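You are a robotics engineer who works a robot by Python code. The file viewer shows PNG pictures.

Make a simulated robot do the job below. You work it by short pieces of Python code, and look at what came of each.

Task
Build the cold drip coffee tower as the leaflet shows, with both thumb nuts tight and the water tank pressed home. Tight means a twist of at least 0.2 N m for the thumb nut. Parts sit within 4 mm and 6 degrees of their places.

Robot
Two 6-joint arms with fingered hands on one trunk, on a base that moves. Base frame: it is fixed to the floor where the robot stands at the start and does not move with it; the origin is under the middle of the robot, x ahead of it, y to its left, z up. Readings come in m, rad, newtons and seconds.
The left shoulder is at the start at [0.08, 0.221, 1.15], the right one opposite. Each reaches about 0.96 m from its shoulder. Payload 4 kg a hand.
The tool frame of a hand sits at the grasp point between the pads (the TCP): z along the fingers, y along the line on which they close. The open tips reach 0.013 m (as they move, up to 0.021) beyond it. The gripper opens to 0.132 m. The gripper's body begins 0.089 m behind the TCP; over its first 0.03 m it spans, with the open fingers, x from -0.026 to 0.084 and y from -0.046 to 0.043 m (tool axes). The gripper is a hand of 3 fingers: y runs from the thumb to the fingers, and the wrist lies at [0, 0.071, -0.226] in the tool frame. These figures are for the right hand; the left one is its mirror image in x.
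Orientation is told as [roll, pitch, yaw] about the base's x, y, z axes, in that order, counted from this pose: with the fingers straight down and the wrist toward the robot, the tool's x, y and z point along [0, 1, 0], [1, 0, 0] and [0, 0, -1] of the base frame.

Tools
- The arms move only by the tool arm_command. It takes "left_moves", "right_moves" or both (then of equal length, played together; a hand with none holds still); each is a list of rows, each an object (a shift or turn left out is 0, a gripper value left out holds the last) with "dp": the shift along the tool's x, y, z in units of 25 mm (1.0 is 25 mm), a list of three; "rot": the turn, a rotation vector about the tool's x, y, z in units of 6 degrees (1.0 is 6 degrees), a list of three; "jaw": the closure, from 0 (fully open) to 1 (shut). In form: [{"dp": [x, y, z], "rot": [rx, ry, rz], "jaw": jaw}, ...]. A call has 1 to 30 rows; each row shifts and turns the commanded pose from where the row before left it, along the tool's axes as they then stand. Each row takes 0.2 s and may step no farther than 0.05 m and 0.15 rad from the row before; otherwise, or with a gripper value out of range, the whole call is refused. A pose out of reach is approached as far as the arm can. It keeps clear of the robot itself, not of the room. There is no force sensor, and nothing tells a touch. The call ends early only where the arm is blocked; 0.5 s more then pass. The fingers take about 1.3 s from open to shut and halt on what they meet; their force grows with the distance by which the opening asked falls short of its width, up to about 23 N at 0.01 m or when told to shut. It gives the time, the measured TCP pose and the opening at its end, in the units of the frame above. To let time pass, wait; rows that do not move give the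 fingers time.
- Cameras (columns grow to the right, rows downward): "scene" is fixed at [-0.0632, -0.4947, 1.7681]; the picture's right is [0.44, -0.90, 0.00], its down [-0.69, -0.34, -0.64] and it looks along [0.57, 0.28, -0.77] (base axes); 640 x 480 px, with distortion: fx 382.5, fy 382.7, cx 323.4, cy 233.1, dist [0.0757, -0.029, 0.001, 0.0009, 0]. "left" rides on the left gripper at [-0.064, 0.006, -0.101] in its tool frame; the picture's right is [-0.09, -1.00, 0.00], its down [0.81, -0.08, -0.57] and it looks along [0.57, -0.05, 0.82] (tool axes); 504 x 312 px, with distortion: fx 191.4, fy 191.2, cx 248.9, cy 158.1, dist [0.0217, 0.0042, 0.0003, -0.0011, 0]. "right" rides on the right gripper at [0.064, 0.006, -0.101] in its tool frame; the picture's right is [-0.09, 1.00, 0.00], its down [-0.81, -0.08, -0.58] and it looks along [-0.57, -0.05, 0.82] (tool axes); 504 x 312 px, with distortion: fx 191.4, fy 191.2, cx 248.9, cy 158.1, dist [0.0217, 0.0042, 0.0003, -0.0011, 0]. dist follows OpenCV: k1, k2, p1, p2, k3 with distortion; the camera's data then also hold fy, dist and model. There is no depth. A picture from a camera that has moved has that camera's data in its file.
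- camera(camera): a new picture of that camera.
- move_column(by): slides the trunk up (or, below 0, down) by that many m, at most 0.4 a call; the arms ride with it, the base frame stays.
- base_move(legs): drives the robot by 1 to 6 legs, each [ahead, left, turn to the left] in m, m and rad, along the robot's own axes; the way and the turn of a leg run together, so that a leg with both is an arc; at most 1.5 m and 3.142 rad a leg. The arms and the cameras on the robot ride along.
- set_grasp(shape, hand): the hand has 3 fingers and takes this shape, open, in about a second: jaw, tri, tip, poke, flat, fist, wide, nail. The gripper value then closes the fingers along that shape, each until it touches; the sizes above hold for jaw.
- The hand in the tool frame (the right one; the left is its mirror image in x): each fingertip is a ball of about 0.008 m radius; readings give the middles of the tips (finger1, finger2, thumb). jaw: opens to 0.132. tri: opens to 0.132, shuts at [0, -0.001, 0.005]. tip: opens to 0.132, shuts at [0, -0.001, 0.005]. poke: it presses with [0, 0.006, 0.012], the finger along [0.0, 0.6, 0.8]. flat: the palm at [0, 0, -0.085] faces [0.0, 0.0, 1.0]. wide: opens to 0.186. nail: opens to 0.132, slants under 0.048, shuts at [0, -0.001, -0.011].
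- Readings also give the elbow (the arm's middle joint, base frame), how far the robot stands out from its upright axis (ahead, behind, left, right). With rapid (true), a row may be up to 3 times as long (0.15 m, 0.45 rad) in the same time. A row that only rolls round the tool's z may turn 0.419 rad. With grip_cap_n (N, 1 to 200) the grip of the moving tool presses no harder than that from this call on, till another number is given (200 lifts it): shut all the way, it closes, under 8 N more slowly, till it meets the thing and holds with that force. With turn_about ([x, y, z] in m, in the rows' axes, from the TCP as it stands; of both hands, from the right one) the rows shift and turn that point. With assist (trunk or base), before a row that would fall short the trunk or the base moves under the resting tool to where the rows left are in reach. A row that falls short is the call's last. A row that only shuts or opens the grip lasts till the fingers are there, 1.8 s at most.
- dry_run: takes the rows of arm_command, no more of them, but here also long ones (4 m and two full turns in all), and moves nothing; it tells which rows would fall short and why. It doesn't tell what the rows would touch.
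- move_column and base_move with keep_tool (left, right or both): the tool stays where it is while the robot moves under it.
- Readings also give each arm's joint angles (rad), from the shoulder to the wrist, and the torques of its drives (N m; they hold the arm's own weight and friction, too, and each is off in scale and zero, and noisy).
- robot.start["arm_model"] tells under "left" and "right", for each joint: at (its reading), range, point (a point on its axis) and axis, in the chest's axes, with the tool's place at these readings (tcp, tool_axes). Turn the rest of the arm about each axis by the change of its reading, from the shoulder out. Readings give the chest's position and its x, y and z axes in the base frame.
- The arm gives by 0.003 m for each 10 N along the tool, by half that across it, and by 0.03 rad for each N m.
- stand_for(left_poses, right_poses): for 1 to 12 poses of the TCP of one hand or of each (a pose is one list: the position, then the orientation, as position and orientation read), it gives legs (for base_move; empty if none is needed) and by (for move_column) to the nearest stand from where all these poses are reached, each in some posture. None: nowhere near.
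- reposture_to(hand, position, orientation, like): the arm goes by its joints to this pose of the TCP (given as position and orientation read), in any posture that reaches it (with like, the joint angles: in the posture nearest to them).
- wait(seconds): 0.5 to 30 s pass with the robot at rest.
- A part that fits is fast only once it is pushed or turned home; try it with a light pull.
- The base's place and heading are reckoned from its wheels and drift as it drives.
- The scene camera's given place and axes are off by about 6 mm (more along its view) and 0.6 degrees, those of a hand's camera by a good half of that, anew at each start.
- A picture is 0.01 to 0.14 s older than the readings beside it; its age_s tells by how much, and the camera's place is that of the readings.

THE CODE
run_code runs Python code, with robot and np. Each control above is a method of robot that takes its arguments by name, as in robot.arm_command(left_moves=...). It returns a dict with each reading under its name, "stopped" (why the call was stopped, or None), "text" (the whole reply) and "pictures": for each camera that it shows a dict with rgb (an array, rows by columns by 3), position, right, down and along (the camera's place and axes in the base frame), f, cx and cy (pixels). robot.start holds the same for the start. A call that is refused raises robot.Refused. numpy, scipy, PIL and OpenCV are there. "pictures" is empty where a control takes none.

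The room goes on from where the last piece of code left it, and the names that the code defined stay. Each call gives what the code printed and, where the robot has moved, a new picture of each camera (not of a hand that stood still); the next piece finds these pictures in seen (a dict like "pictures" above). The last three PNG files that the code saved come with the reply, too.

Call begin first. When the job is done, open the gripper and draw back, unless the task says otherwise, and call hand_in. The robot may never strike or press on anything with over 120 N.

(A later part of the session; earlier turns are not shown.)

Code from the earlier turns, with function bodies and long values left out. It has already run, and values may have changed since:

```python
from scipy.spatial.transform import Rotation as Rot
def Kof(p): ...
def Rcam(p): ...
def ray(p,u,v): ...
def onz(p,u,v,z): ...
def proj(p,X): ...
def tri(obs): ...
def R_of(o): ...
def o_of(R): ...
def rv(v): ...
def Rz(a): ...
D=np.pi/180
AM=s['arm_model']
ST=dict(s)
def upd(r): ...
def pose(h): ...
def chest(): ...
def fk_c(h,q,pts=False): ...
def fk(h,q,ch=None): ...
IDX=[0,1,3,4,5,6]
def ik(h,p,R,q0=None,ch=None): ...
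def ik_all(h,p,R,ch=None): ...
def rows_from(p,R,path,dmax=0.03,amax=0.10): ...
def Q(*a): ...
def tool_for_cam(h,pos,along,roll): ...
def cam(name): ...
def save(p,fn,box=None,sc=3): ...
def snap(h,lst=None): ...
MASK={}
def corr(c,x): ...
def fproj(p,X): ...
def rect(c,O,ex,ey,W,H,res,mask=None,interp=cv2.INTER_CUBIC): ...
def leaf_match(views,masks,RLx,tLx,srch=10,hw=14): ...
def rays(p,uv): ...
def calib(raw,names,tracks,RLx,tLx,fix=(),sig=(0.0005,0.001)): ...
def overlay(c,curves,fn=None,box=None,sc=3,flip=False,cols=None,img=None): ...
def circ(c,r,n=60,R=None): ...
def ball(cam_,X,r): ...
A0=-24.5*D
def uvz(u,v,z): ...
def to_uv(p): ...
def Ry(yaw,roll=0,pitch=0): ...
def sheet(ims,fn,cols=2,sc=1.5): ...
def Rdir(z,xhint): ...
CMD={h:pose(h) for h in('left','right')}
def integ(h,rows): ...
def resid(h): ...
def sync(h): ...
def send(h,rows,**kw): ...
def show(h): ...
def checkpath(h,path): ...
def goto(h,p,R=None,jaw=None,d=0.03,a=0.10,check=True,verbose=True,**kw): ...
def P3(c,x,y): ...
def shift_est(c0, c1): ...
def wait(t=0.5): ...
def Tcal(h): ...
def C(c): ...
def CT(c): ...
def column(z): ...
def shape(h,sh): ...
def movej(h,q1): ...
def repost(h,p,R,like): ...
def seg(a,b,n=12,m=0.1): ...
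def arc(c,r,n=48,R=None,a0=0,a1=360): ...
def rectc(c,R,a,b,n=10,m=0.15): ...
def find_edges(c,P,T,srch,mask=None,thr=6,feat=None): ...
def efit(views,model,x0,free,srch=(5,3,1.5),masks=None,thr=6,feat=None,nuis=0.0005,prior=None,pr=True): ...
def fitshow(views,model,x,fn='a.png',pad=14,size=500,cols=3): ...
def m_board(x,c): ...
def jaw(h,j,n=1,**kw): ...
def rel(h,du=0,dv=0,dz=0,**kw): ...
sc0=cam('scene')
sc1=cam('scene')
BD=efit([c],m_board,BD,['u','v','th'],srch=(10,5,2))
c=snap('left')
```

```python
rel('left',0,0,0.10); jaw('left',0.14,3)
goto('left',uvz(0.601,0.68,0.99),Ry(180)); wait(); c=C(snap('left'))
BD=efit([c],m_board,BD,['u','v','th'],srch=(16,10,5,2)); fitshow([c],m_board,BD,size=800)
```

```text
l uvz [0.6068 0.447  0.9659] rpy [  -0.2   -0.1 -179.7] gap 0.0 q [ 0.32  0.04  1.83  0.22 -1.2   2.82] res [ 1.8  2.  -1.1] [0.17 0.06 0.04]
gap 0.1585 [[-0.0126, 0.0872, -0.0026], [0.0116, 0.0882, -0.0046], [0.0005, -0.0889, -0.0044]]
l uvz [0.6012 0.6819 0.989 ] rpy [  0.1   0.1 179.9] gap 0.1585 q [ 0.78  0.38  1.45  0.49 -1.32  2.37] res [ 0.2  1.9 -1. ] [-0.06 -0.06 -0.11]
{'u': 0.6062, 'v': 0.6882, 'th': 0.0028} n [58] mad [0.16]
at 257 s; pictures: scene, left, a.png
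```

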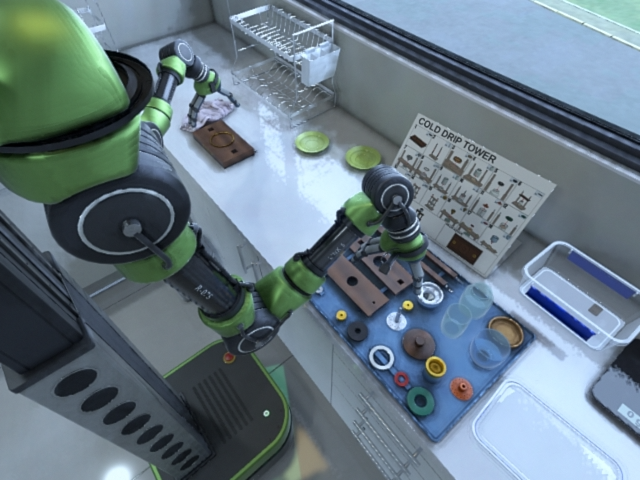

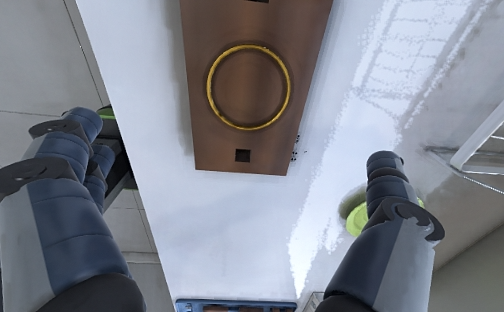

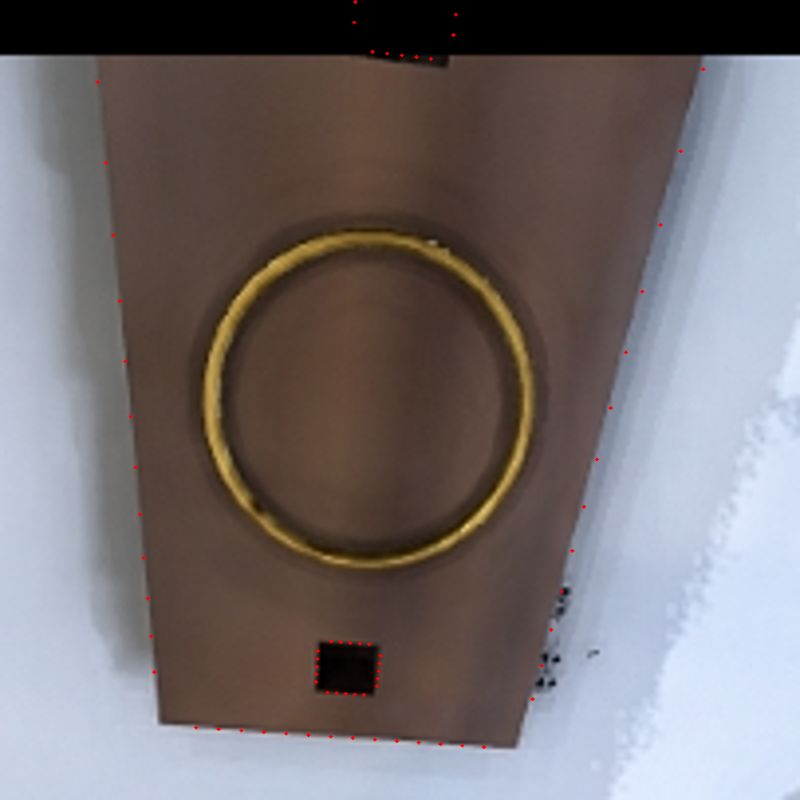

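```python
goto('left',uvz(0.604,0.686,0.92),Ry(180.2)); goto('left',uvz(0.604,0.686,0.872),d=0.012); wait(); jaw('left',1.0,5); show('left')
c=snap('left'); save(c,'a.png',None,2)
if ST['left_finger_gap']<0.131:
    rel('left',0,-0.03,0,d=0.006); print(ST['left_joint torques']); c=snap('left'); save(c,'b.png',None,2)
```

```text
l uvz [0.6064 0.6877 0.92  ] rpy [  0.2   0.  179.9] gap 0.1585 q [ 0.78  0.39  1.23  0.53 -1.14  2.25] res [ 2.4  1.7 -0. ] [-0.17 -0.   -0.31]
l uvz [0.6057 0.6869 0.8718] rpy [  0.1   0.  179.9] gap 0.1585 q [ 0.78  0.41  1.05  0.57 -1.    2.16] res [ 1.7  0.9 -0.2] [-0.06 -0.   -0.31]
gap 0.1265 [[-0.012, 0.0703, 0.0059], [0.0117, 0.0704, 0.0049], [0.0, -0.0748, 0.0027]]
l uvz [0.6052 0.6876 0.8712] rpy [  0.1   0.3 179.9] gap 0.1265 q [ 0.78  0.4   1.06  0.57 -1.    2.16] res [ 1.2  1.6 -0.8] [-0.11 -0.29 -0.26]
l uvz [0.6064 0.6626 0.8711] rpy [  -0.1    0.3 -179.8] gap 0.1259 q [ 0.74  0.35  1.15  0.54 -1.01  2.22] res [ 2.4  6.6 -0.9] [ 0.06 -0.34 -0.03]
[-4.42, 11.73, -0.07, 7.06, 1.53, -1.06, 0.8]
at 263 s; pictures: scene, left, a.png, b.png
```

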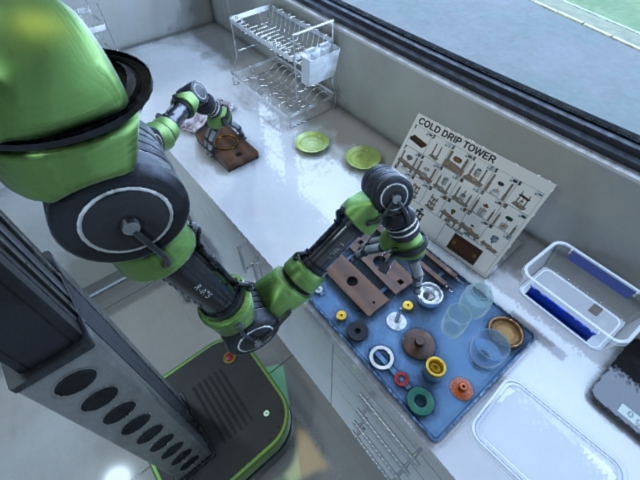

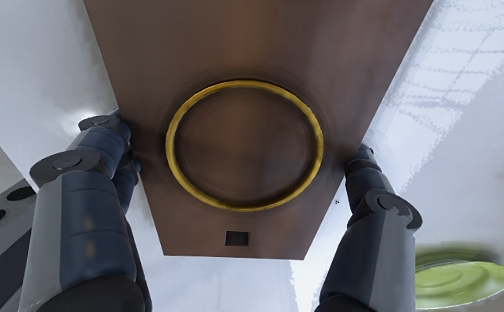

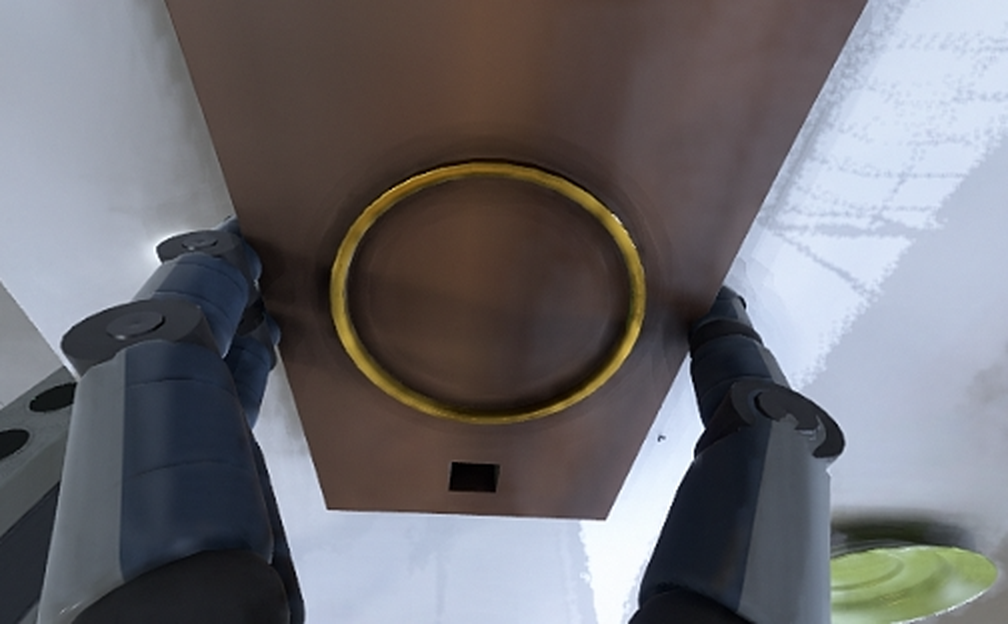

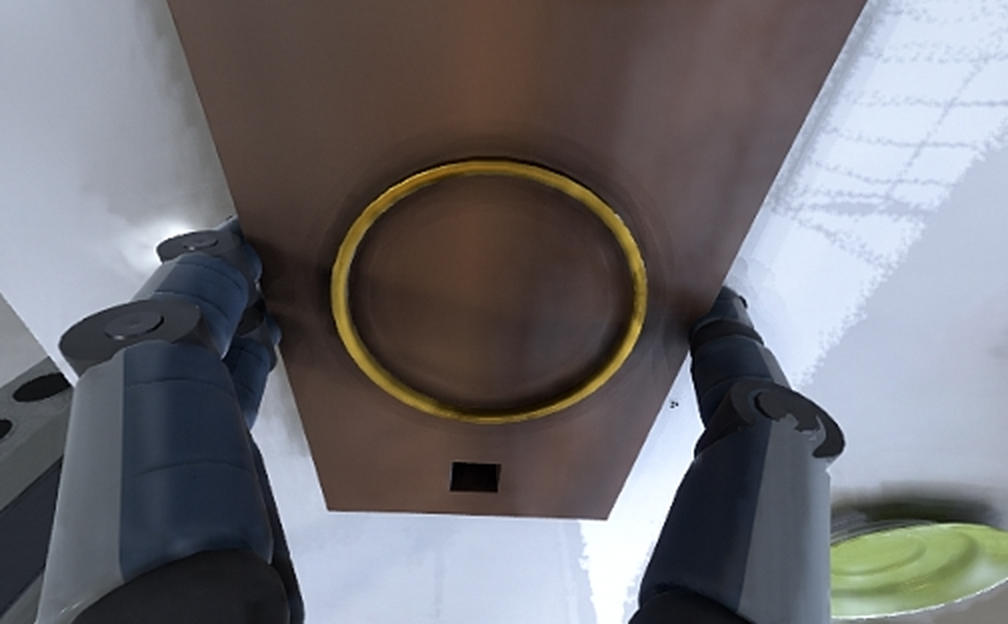

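```python
def board_track(h='left'):
    global BD
    c=C(snap(h)); p=to_uv(c['tcp'][0]); x=dict(BD); x['u']=p[0]+BOFF[0]; x['v']=p[1]+BOFF[1]
    x=efit([c],m_board,x,['u','v','th'],srch=(10,5,2),pr=False); BD=x; off=np.array([x['u']-p[0],x['v']-p[1]]); print('board',round(x['u'],4),round(x['v'],4),round(x['th']/D,2),'off',off); return off
BOFF=np.zeros(2); BOFF=board_track()
while to_uv(CMD['left'][0])[1]>0.44:
    rel('left',-0.0005,-0.04,0,d=0.008); o=board_track()
    if np.abs(o-BOFF).max()>0.005 or not 0.12<ST['left_finger_gap']<0.131: print('slip'); break
```

```text
board 0.6078 0.6653 0.78 off [0.0011 0.0018]
l uvz [0.6065 0.6206 0.8718] rpy [  -0.1    0.3 -179.8] gap 0.1262 q [ 0.68  0.26  1.27  0.5  -1.    2.31] res [ 3.   4.6 -0.2] [ 0.06 -0.34 -0.03]
board 0.6086 0.6227 0.64 off [0.0014 0.001 ]
l uvz [0.6052 0.5796 0.8707] rpy [  -0.1    0.3 -179.8] gap 0.1261 q [ 0.61  0.19  1.37  0.46 -1.    2.4 ] res [ 2.2  3.6 -1.3] [ 0.06 -0.34 -0.03]
board 0.6062 0.5832 1.04 off [0.0008 0.0031]
l uvz [0.6047 0.5407 0.8722] rpy [  -0.1    0.5 -179.8] gap 0.1255 q [ 0.54  0.13  1.45  0.41 -0.98  2.48] res [2.2 4.7 0.2] [ 0.06 -0.46 -0.03]
board 0.6065 0.542 0.65 off [0.0015 0.0009]
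l uvz [0.6046 0.501  0.872 ] rpy [  -0.1    0.5 -179.8] gap 0.1255 q [ 0.45  0.07  1.52  0.35 -0.96  2.58] res [2.6 5.  0. ] [ 0.06 -0.46 -0.03]
board 0.6061 0.5027 0.71 off [0.0015 0.0011]
l uvz [0.6069 0.4595 0.8715] rpy [  -0.2    0.5 -179.8] gap 0.1258 q [ 0.36  0.03  1.57  0.28 -0.94  2.7 ] res [ 5.4  3.5 -0.5] [ 0.17 -0.46 -0.03]
board 0.6076 0.4623 0.93 off [0.0017 0.0025]
l uvz [0.604  0.417  0.8708] rpy [  -0.1    0.5 -179.8] gap 0.1258 q [ 0.26 -0.    1.61  0.21 -0.92  2.82] res [ 3.   1.  -1.2] [ 0.06 -0.46 -0.03]
board 0.6055 0.4207 0.71 off [0.0018 0.002 ]
at 274 s; pictures: scene, left
```

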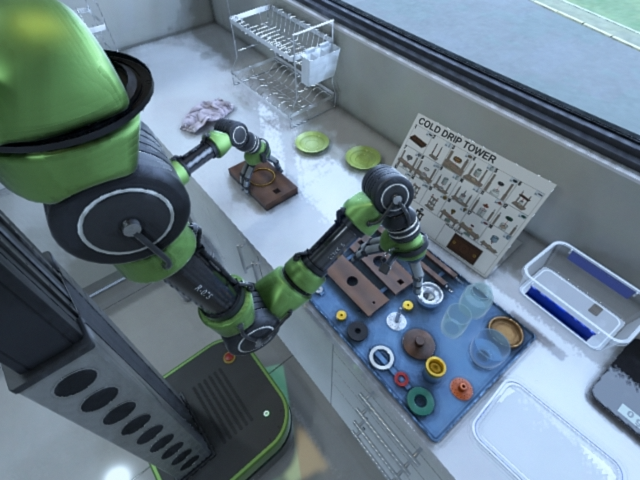

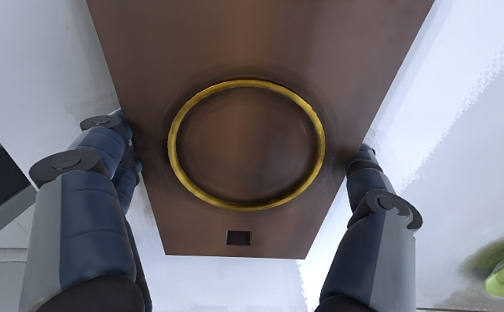

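```python
r=upd(robot.base_move(legs=[[0,-0.22,0]],keep_tool='left')); print(r['stopped'],ST['robot x, y, heading']); wait(); show('left'); sync('left'); sync('right')
o=board_track()
while to_uv(CMD['left'][0])[1]>0.225 and np.abs(o-BOFF).max()<0.006:
    p=to_uv(CMD['left'][0]); goto('left',uvz(0.600,max(p[1]-0.04,0.205),0.872),Ry(179.6),d=0.008); o=board_track()
```

```text
None [0.0233, -0.1524, -0.419]
l uvz [0.6046 0.4098 0.8715] rpy [  -0.1    0.5 -179.6] gap 0.1254 q [ 0.71  0.29  1.24  0.52 -1.01  2.27] res [ 3.6 -6.2 -0.5] [ 0.06 -0.52  0.2 ]
board 0.6072 0.4122 0.78 off [0.0026 0.0012]
l uvz [0.5988 0.3744 0.8721] rpy [  -0.5    0.5 -180. ] gap 0.1254 q [ 0.65  0.21  1.35  0.48 -1.01  2.34] res [-1.2  4.6  0.1] [ 0.46 -0.52  0.4 ]
board 0.6032 0.3777 0.55 off [0.0042 0.0023]
l uvz [0.6    0.3334 0.8724] rpy [ -0.3   0.6 179.9] gap 0.1255 q [ 0.57  0.14  1.44  0.43 -1.    2.43] res [-0.   3.6  0.4] [ 0.34 -0.57  0.29]
board 0.604 0.3369 0.58 off [0.0041 0.0021]
l uvz [0.5998 0.2952 0.872 ] rpy [ -0.5   0.5 179.9] gap 0.1255 q [ 0.49  0.08  1.5   0.38 -0.97  2.52] res [-0.2  5.4  0. ] [ 0.46 -0.46  0.35]
board 0.6036 0.2983 0.62 off [0.0041 0.0028]
l uvz [0.599  0.2546 0.8727] rpy [ -0.5   0.5 179.9] gap 0.1255 q [ 0.41  0.04  1.56  0.32 -0.95  2.63] res [-1.   4.8  0.7] [ 0.46 -0.46  0.35]
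board 0.6033 0.2576 0.63 off [0.0039 0.0019]
l uvz [0.5989 0.2145 0.8725] rpy [ -0.5   0.5 179.9] gap 0.1255 q [ 0.31 -0.    1.6   0.25 -0.93  2.74] res [-1.1  4.6  0.5] [ 0.46 -0.46  0.35]
board 0.6011 0.2187 1.05 off [0.0025 0.0026]
at 289 s; pictures: scene, right, left
```

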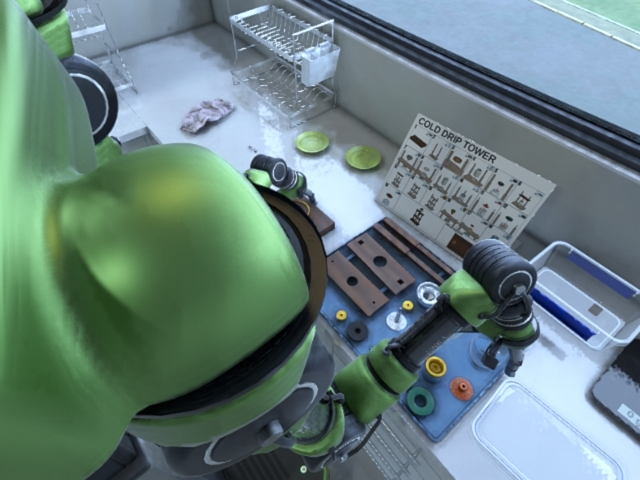

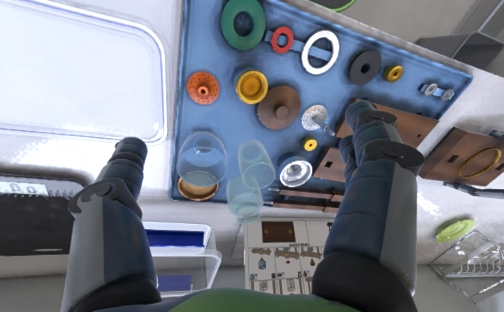

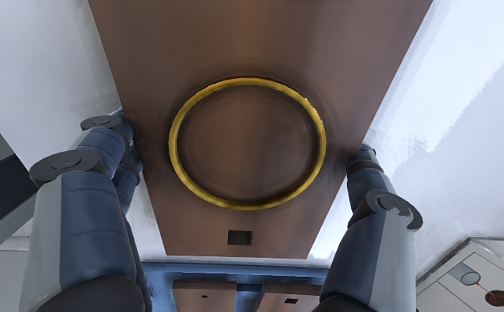

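```python
sync('left'); jaw('left',0.1,3); rel('left',0,0,0.06,d=0.015); goto('left',uvz(0.58,0.28,1.08),Ry(175)); shape('left','jaw')
SV=[]
for p,o in(((0.52,-0.40,1.02),(100,0,0)),((0.47,-0.36,0.99),(125,0,10)),((0.50,-0.24,0.99),(120,0,5)),((0.66,-0.42,1.03),(85,0,0)),((0.70,-0.30,1.03),(150,0,0)),((0.62,-0.22,1.0),(100,0,0)),((0.62,-0.42,1.03),(150,0,0))):
    try: goto('right',uvz(*p),Ry(*o)); wait(); snap('right',SV)
    except Exception as e: print(e)
sheet([c['rgb'][::-1,::-1] for c in SV[:4]],'a.png',2,1.6); sheet([c['rgb'][::-1,::-1] for c in SV[4:]],'b.png',2,1.6)
```

```text
gap 0.167 [[-0.0121, 0.0909, -0.0065], [0.0122, 0.0917, -0.0055], [-0.0006, -0.0929, -0.0076]]
l uvz [0.5991 0.2113 0.9326] rpy [ -0.2  -0.1 179.5] gap 0.167 q [ 0.3   0.    1.78  0.22 -1.12  2.8 ] res [ 0.2 -3.2  0.1] [-0.23  0.52 -0.4 ]
l uvz [0.5827 0.2774 1.08  ] rpy [  0.2  -0.6 174.6] gap 0.167 q [ 0.5   0.16  2.04  0.37 -1.6   2.68] res [ 2.7 -2.6 -0. ] [-0.17  0.65 -0.38]
jaw 0.1318 [[-0.0116, 0.0749, 0.0043], [0.0122, 0.0754, 0.0047], [0.0006, -0.076, 0.0043]]
r uvz [ 0.5194 -0.4013  1.0207] rpy [ 0.2  0.  99.8] gap 0.1318 q [-0.04 -0.05  2.09 -0.72 -1.85 -1.98] res [-0.6 -1.3  0.7] [-0.03  0.17 -0.21]
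r uvz [ 0.4697 -0.3624  0.9914] rpy [ -0.1   9.9 125.2] gap 0.1318 q [-0.29 -0.33  2.21 -0.82 -1.53 -2.  ] res [-0.3 -2.4  1.4] [0.1  0.   0.18]
r uvz [ 0.5019 -0.2431  0.9921] rpy [  0.    4.9 120. ] gap 0.1318 q [-0.56 -0.08  2.01 -0.82 -1.85 -1.81] res [ 1.9 -3.1  2.1] [0.11 0.06 0.01]
r uvz [ 0.6604 -0.4228  1.0302] rpy [ 0.1  0.  85. ] gap 0.1318 q [ 0.02  0.36  1.59 -0.74 -1.91 -1.77] res [ 0.4 -2.8  0.2] [0.01 0.11 0.  ]
r uvz [ 0.7003 -0.3015  1.0315] rpy [ -0.1  -0.1 150.3] gap 0.1318 q [-0.16  0.31  1.67 -0.42 -1.42 -2.51] res [ 0.3 -1.5  1.5] [ 0.13 -0.01  0.26]
r uvz [ 0.6192 -0.2225  1.0004] rpy [ -0.1   0.1 100.1] gap 0.1318 q [-0.41  0.29  1.61 -0.75 -1.97 -1.61] res [-0.8 -2.5  0.4] [-0.04 -0.12  0.13]
r uvz [ 0.62   -0.4229  1.0294] rpy [  0.1  -0.2 149.8] gap 0.1318 q [ 0.11  0.1   1.96 -0.27 -1.4  -2.76] res [-0.  -2.9 -0.6] [ 0.04  0.18 -0.19]
at 315 s; pictures: scene, right, left, a.png, b.png
```

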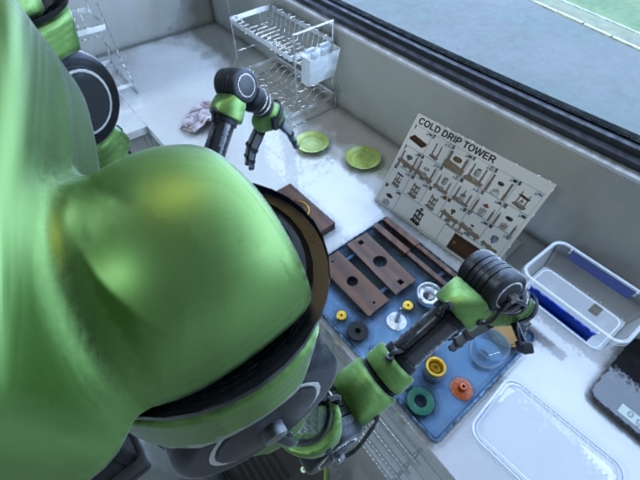

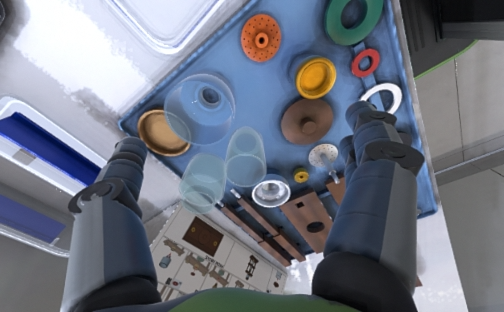

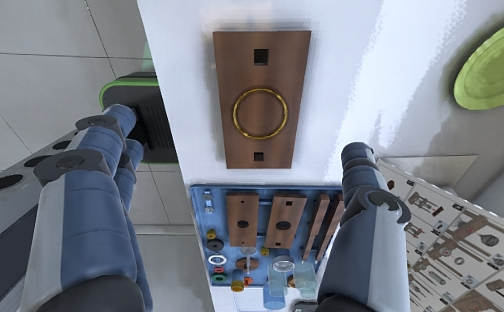

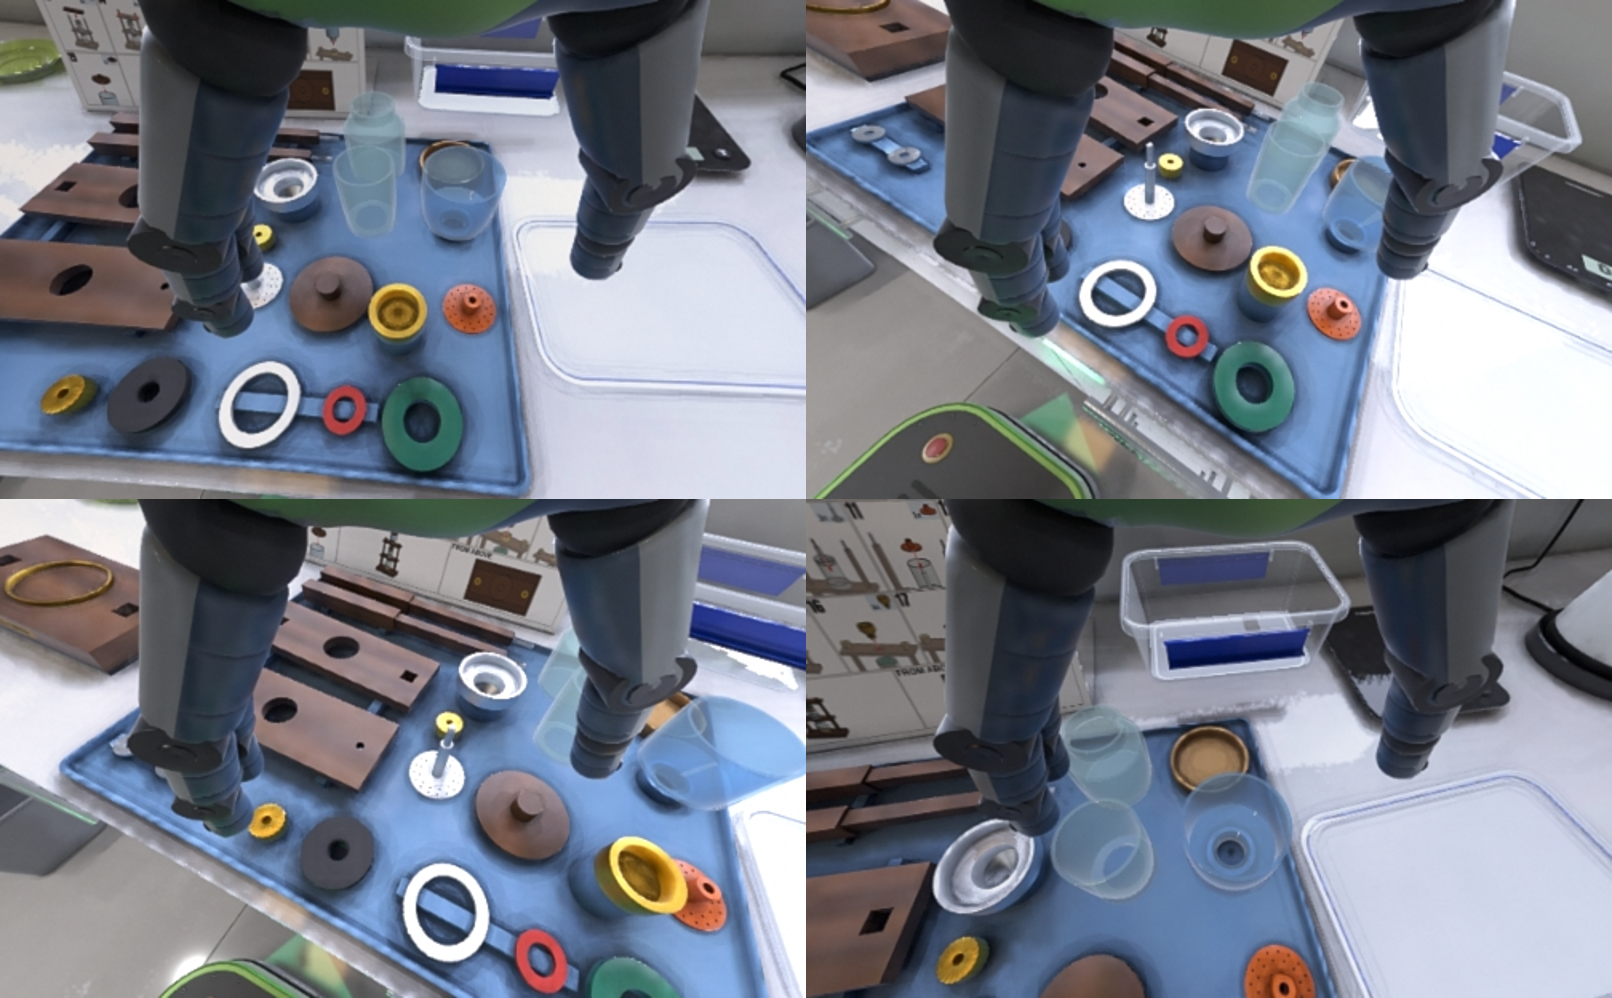

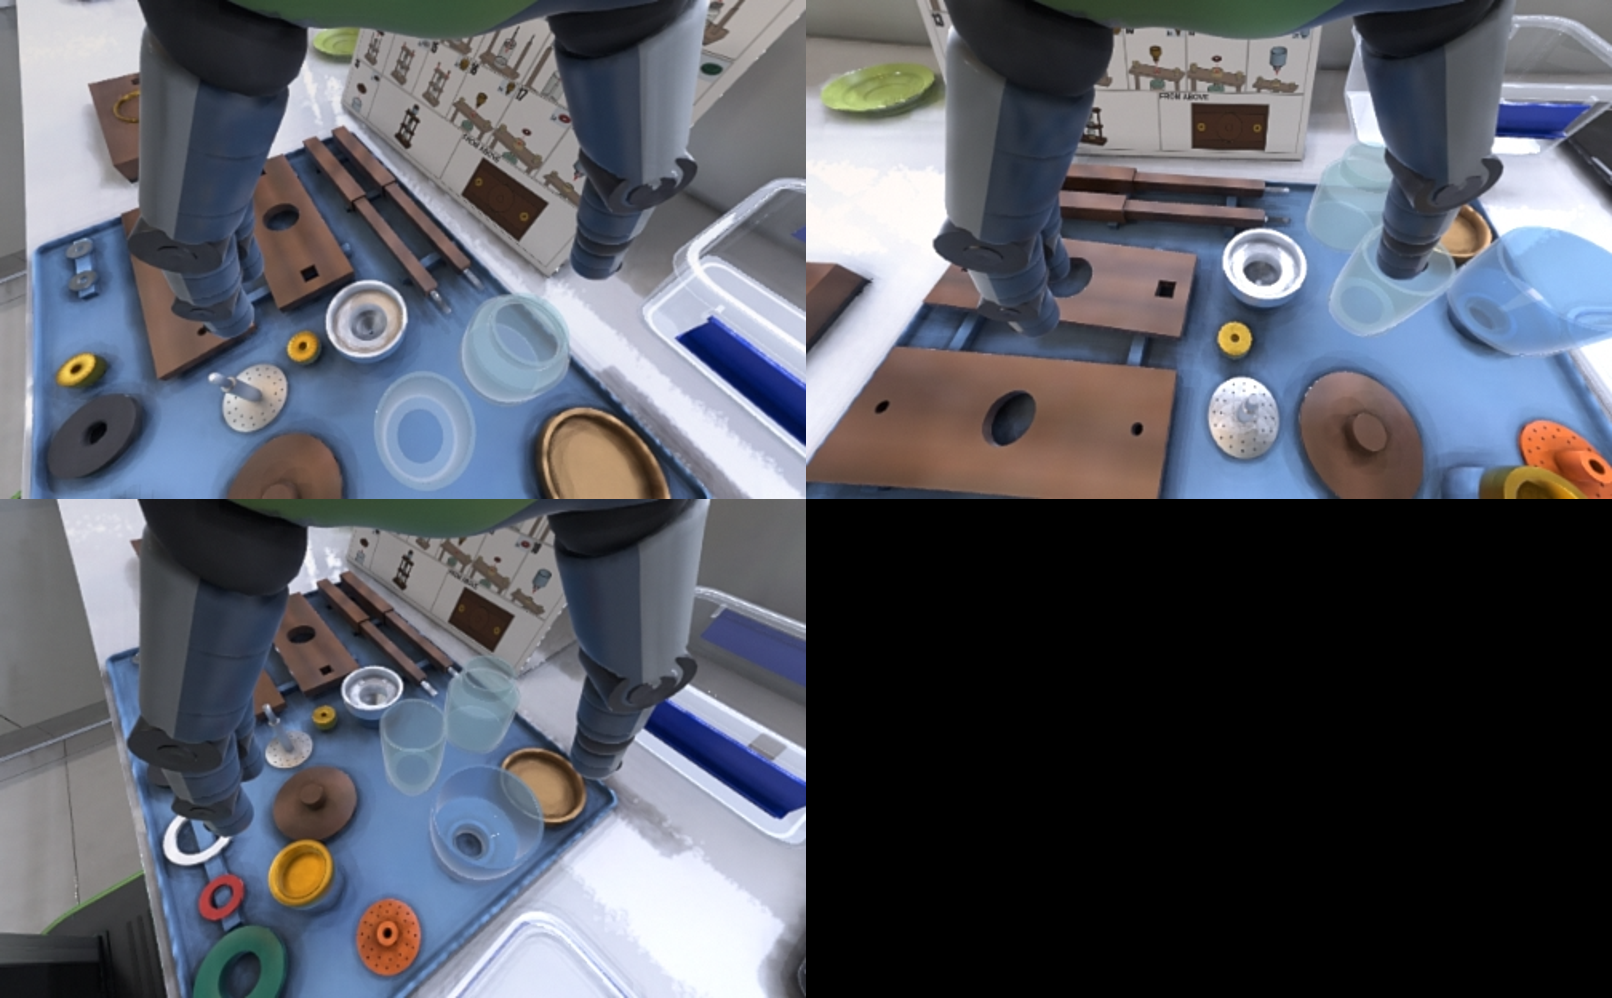

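```python
SVc=[C(c) for c in SV]
for c in SVc: c['mask']=MASK['right']
def P16(i,x,y):
    x%=806; y%=499; return (SVc[i],503.5-(x+0.5)/1.6,311.5-(y+0.5)/1.6)
G=dict(green=([(0,422,423),(1,1254,385)],0.0315),red=([(0,344,410),(1,1187,336),(2,541,961),(6,221,897)],0.016),white=([(0,260,404),(1,1118,293),(2,446,912)],0.028),
 black=([(0,150,392),(2,338,851),(4,95,433)],0.026),valve=([(0,398,311),(1,1278,270),(6,300,872),(2,641,876)],0.021),orange=([(0,469,308),(1,1334,313),(6,388,937)],0.023),
 lid=([(0,331,294),(1,1212,238),(2,523,816),(6,314,804)],0.038),filt=([(1,1149,201),(2,437,773),(4,255,397),(5,1244,417)],0.023),funnel=([(0,286,180),(1,1214,127),(2,492,677),(4,367,318),(5,1264,262),(6,372,686)],0.032),
 coaster=([(3,1210,759),(6,543,785)],0.037),tank=([(0,463,178),(3,1237,831),(6,487,821)],0.038),chamber=([(0,366,163),(3,1102,848),(6,413,725),(4,424,430)],0.027),carafe=([(0,376,104),(1,1320,96),(6,489,675),(4,525,328)],0.022),
 nut1=([(0,66,393),(2,267,820),(4,79,368)],0.012),nut2=([(1,1170,162),(2,449,722),(3,961,957),(4,304,346),(5,1234,338)],0.012),wash1=([(1,868,133),(4,80,249)],0.010),wash2=([(1,903,155),(4,82,279)],0.010))
def m_circ(x,c): return [arc(uvz(x['u'],x['v'],x['z']),x['r'],48)]
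PT={}
for k,(obs,r_) in G.items():
    X,e=tri([P16(*o) for o in obs]); u,v,z=to_uv(X); vs=[SVc[o[0]] for o in obs]
    print(k,np.round([u,v,z],4),end=' ')
    PT[k]=efit(vs,m_circ,dict(u=u,v=v,z=z,r=r_),['u','v','z','r'],srch=(4,2.5,1.5),thr=4); PT[k]['vs']=vs
def showall(keys,fn):
    ims=[]
    for k in keys:
        x=PT[k]
        for i,c in enumerate(x['vs'][:2]):
            P=m_circ(x,c)[0][0]+x['_off'][i]; uv,_=fproj(c,P); lo=uv.min(0)-12;hi=uv.max(0)+12; w=int(max(hi-lo)); b=np.round((lo+hi)/2-w/2).astype(int)
            ims.append(overlay(c,[P],None,(b[0],b[1],b[0]+w,b[1]+w),260/w,flip=True))
    sheet(ims,fn,6,1)
ks=list(G); showall(ks[:9],'a.png'); showall(ks[9:],'b.png')
```

```text
green [ 0.478  -0.4107  0.8657] {'u': 0.48, 'v': -0.4102, 'z': 0.8654, 'r': 0.0296} n [48, 47] mad [0.03, 0.13]
red [ 0.4822 -0.3515  0.8639] {'u': 0.4829, 'v': -0.3512, 'z': 0.8646, 'r': 0.016} n [48, 48, 45, 48] mad [0.11, 0.13, 0.1, 0.12]
white [ 0.4817 -0.2869  0.8642] {'u': 0.4836, 'v': -0.286, 'z': 0.8639, 'r': 0.0292} n [48, 48, 48] mad [0.11, 0.03, 0.11]
black [ 0.4842 -0.2014  0.8666] {'u': 0.4844, 'v': -0.2011, 'z': 0.8683, 'r': 0.0259} n [47, 48, 47] mad [0.12, 0.18, 0.11]
valve [ 0.5467 -0.3864  0.9051] {'u': 0.5473, 'v': -0.3865, 'z': 0.9081, 'r': 0.0219} n [48, 48, 48, 48] mad [0.11, 0.11, 0.32, 0.1]
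orange [ 0.5747 -0.4507  0.8569] {'u': 0.5755, 'v': -0.4502, 'z': 0.8574, 'r': 0.0244} n [48, 48, 48] mad [0.1, 0.12, 0.02]
lid [ 0.5761 -0.321   0.863 ] {'u': 0.579, 'v': -0.3195, 'z': 0.8639, 'r': 0.0388} n [48, 48, 48, 48] mad [0.12, 0.01, 0.1, 0.11]
filt [ 0.583  -0.2422  0.857 ] {'u': 0.5838, 'v': -0.2416, 'z': 0.8566, 'r': 0.0251} n [47, 47, 47, 48] mad [0.12, 0.13, 0.12, 0.12]
funnel [ 0.6885 -0.2528  0.8965] {'u': 0.6888, 'v': -0.2525, 'z': 0.8983, 'r': 0.0333} n [29, 48, 48, 48, 48, 48] mad [0.12, 0.09, 0.11, 0.12, 0.01, 0.01]
coaster [ 0.7704 -0.435   0.8598] {'u': 0.7676, 'v': -0.4349, 'z': 0.865, 'r': 0.0387} n [48, 41] mad [0.17, 0.21]
tank [ 0.668  -0.4372  0.9306] {'u': 0.6681, 'v': -0.4371, 'z': 0.9326, 'r': 0.0402} n [32, 36, 39] mad [0.54, 0.56, 0.4]
chamber [ 0.6736 -0.3459  0.9368] {'u': 0.6756, 'v': -0.3433, 'z': 0.9373, 'r': 0.0271} n [48, 40, 48, 47] mad [0.21, 0.25, 0.35, 0.31]
carafe [ 0.767  -0.3393  0.9376] {'u': 0.7657, 'v': -0.3409, 'z': 0.9412, 'r': 0.0227} n [48, 48, 45, 46] mad [0.41, 0.21, 0.43, 0.61]
nut1 [ 0.4802 -0.1434  0.8695] {'u': 0.4798, 'v': -0.1439, 'z': 0.8721, 'r': 0.0126} n [48, 29, 46] mad [0.12, 0.02, 0.29]
nut2 [ 0.6345 -0.2325  0.8694] {'u': 0.6336, 'v': -0.2327, 'z': 0.8715, 'r': 0.0127} n [48, 46, 48, 48, 48] mad [0.13, 0.12, 0.13, 0.3, 0.1]
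wash1 [0.4849 0.0046 0.8612] {'u': 0.485, 'v': 0.0059, 'z': 0.8615, 'r': 0.0116} n [48, 48] mad [0.23, 0.31]
wash2 [ 0.4843 -0.0406  0.8621] {'u': 0.4847, 'v': -0.0419, 'z': 0.8626, 'r': 0.011} n [47, 45] mad [0.12, 0.14]
at 315 s; pictures: a.png, b.png
```

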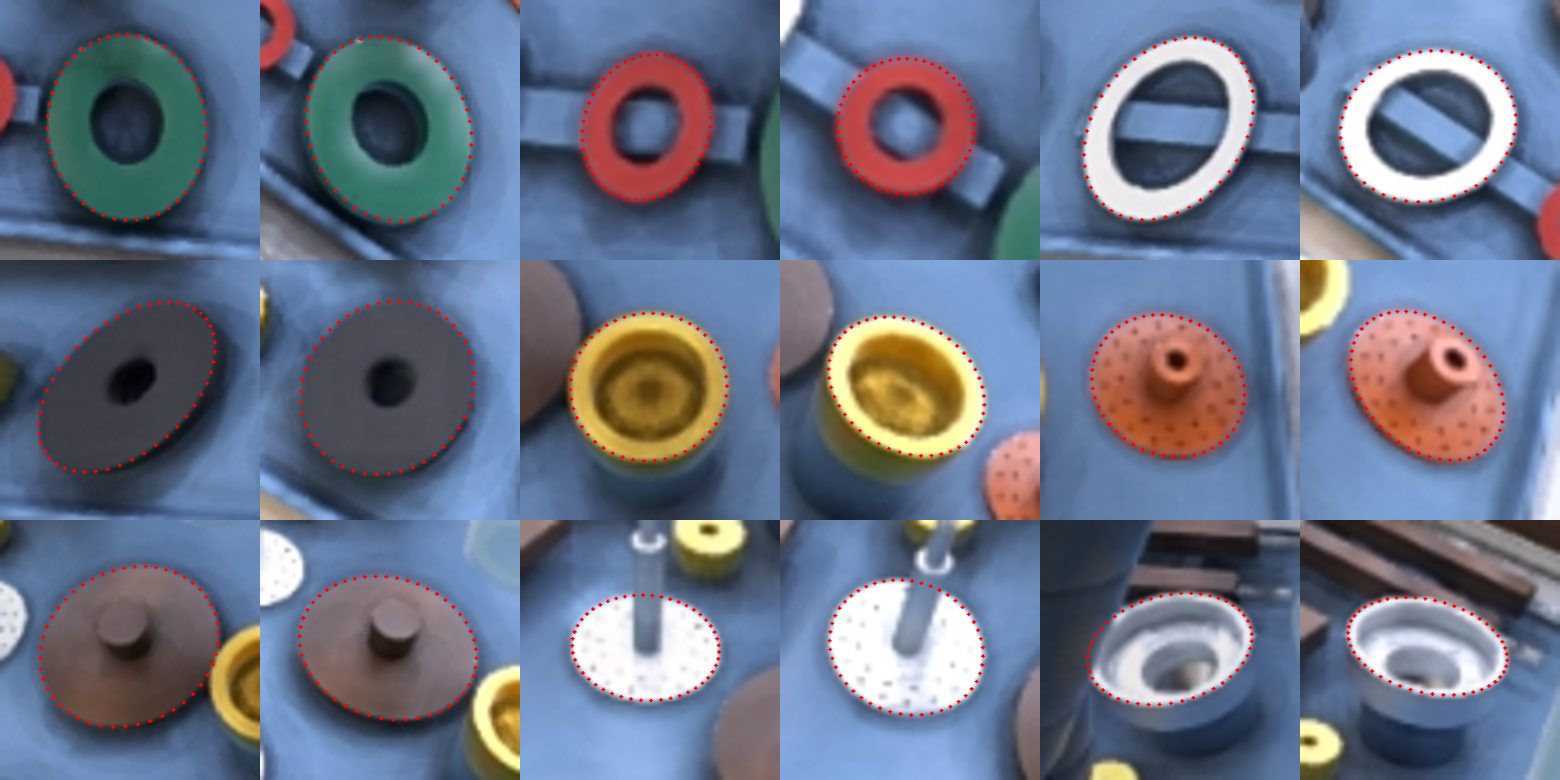

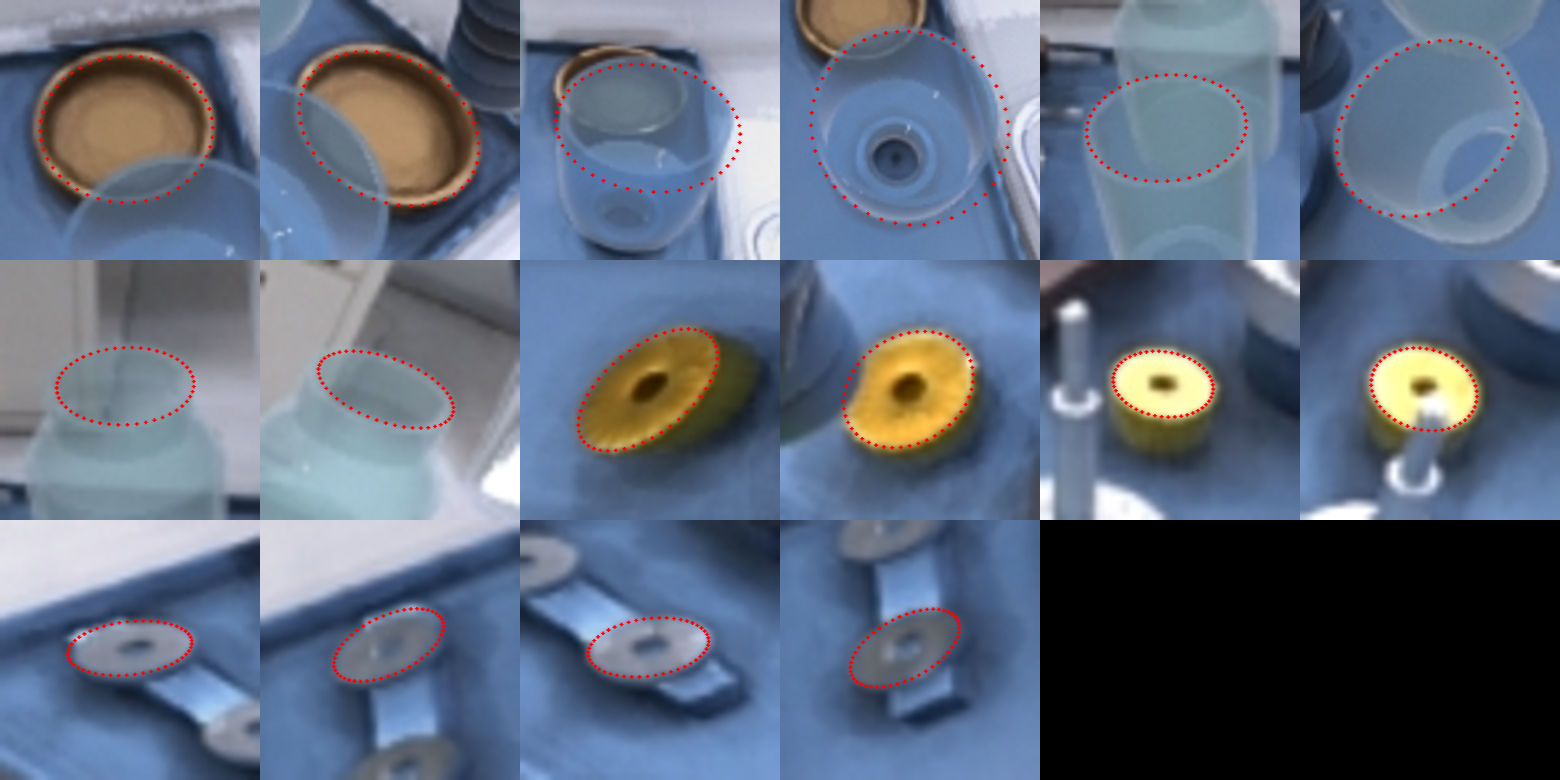

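```python
def blend(h,k=0.4):
    p,R=pose(h); pc,Rc=CMD[h]; CMD[h]=(pc+k*(p-pc),rv(k*Rot.from_matrix(R@Rc.T).as_rotvec())@Rc)
def mv(h,p,R=None,**kw):
    r=goto(h,p,R,**kw); blend(h); return r
def drive(du,dv,keep=None):
    x,y,th=ST['robot x, y, heading']; d=Rz(-th)@uvz(du,dv,0)
    kw={'keep_tool':keep} if keep else {}
    r=upd(robot.base_move(legs=[[float(d[0]),float(d[1]),0]],**kw)); wait(); sync('left'); sync('right'); x,y,th=ST['robot x, y, heading']; print(r['stopped'],to_uv(np.array([x,y,0])),(th-A0)/D)
mv('right',uvz(0.58,-0.30,1.08),Ry(140)); sync('left')
drive(0,0.14)
mv('right',uvz(0.58,0.0,1.03),Ry(180)); 
mv('left',uvz(0.55,0.36,1.10),Ry(178,20,0)); wait()
c=snap('left'); save(c['rgb'][::-1,::-1],'a.png')
```

```text
r uvz [ 0.58   -0.3012  1.0799] rpy [  0.2   0.1 139.8] gap 0.1318 q [-0.24  0.1   2.11 -0.56 -1.73 -2.42] res [ 0.  -1.2 -0.1] [-0.25  0.06 -0.16]
None [0.0854 0.0109 0.    ] 0.034702147913848215
r uvz [0.5818 0.0031 1.0312] rpy [   0.5    0.  -180. ] gap 0.1318 q [-0.55  0.12  1.93 -0.35 -1.44 -2.66] res [1.8 3.1 1.2] [-0.52 -0.    0.  ]
l uvz [0.5488 0.3607 1.0994] rpy [ 20.    0.1 178.3] gap 0.1317 q [ 0.58  0.12  2.11  0.63 -1.71  2.92] res [-1.2  0.7 -0.6] [ 0.   -0.11  0.28]
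at 322 s; pictures: scene, right, left, a.png
```

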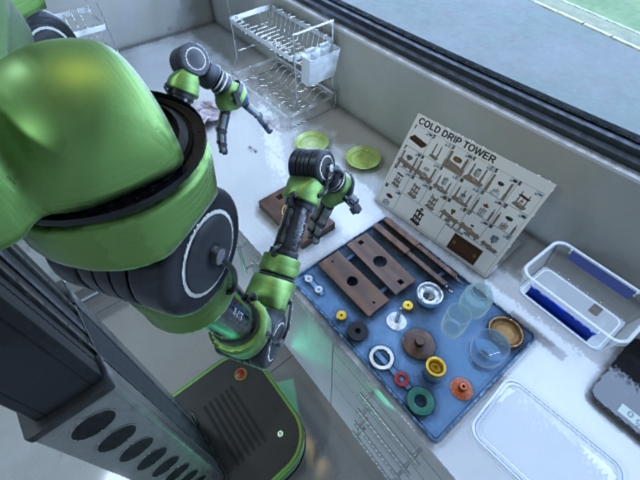

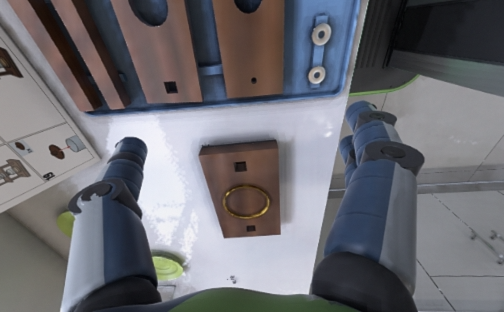

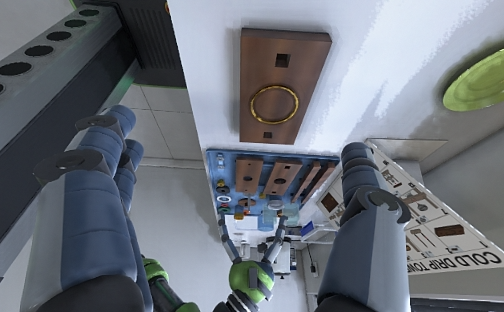

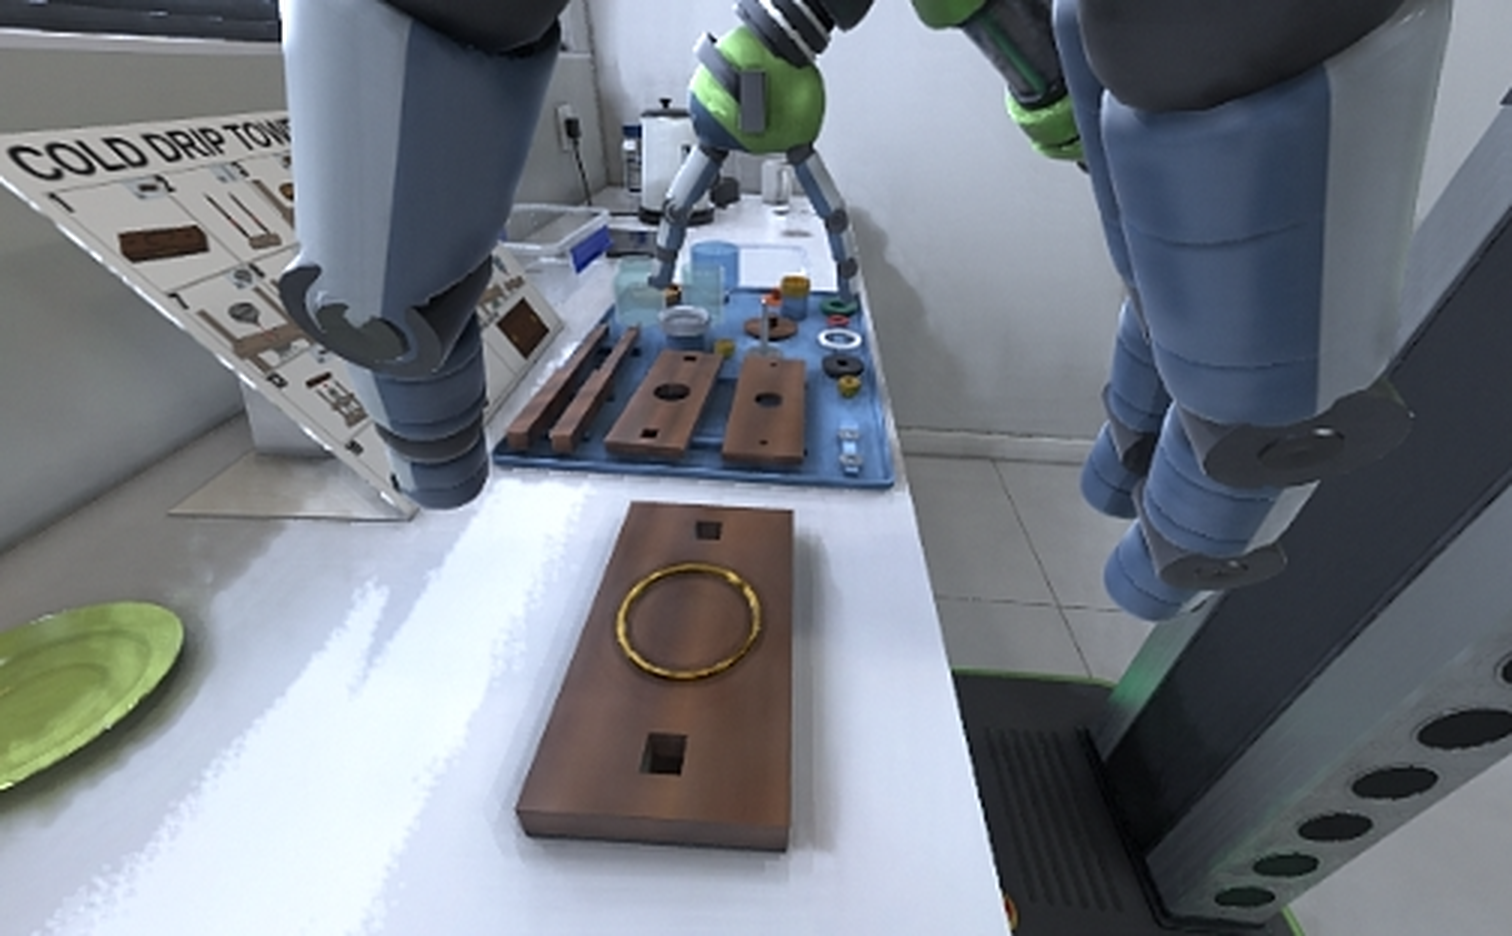

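```python
def tool_for_cam(h,pos,along,roll):
    along=np.array(along,float);along/=np.linalg.norm(along)
    r_=np.cross(along,[0,0,1.]); r_/=np.linalg.norm(r_); d_=np.cross(along,r_)
    Rc=np.array([r_,d_,along]).T@Rz(roll); t,Rtc=Tcal(h); R=Rc@Rtc.T
    return np.array(pos)-R@t,R
def margin(h,q):
    rg=np.array(AM[h]['range'])[IDX]; return min((q[IDX]-rg[:,0]).min(),(rg[:,1]-q[IDX]).min())
def obs_opts(pos,tgt,h='left',step=30,pr=True):
    q0=np.array(ST[h+'_joint angles']); out=[]
    for roll in range(-180,180,step):
        p,R=tool_for_cam(h,pos,tgt-pos,roll*D)
        sols=[]
        for seed in(q0,Q(0.3,0.3,1.5,0.8,-1.2,1.5),Q(0.3,0.3,1.5,-0.8,-1.2,-1.5),Q(0.3,0.3,1.5,1.5,-1.0,-0.5),Q(0.3,0.3,1.5,-1.5,-1.0,0.5)):
            q,e=ik(h,p,R,seed)
            if e<1e-4 and q[5]<-0.25 and margin(h,q)>0.04 and not any(np.abs(q-o).max()<0.05 for o in sols): sols.append(q)
        for q in sols:
            out.append((roll,q,p,R))
            if pr: print(roll,np.round(q[IDX],2),'tcp',np.round(to_uv(p),3),'wrist',np.round(to_uv(fk(h,q)[2][5]),3),'elbow',np.round(to_uv(fk(h,q)[2][3]),3))
    return out
o=obs_opts(uvz(0.58,0.36,1.10),uvz(0.58,0.0,1.10))
```

```text
-150 [ 0.59 -0.07  1.87  1.49 -1.33  2.53] tcp [0.579 0.24  1.092] wrist [0.457 0.429 1.165] elbow [0.173 0.239 1.124]
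-120 [ 0.61 -0.11  1.71  1.94 -1.41  1.89] tcp [0.583 0.24  1.093] wrist [0.441 0.429 1.095] elbow [0.161 0.231 1.124]
-90 [ 0.58 -0.03  1.42  2.25 -1.72  1.34] tcp [0.586 0.24  1.096] wrist [0.462 0.429 1.026] elbow [0.187 0.248 1.125]
150 [ 0.44  0.23  1.73  0.88 -1.79 -2.8 ] tcp [0.573 0.24  1.097] wrist [0.575 0.429 1.239] elbow [0.276 0.286 1.145]
at 322 s; pictures: none, as the robot has not moved
```

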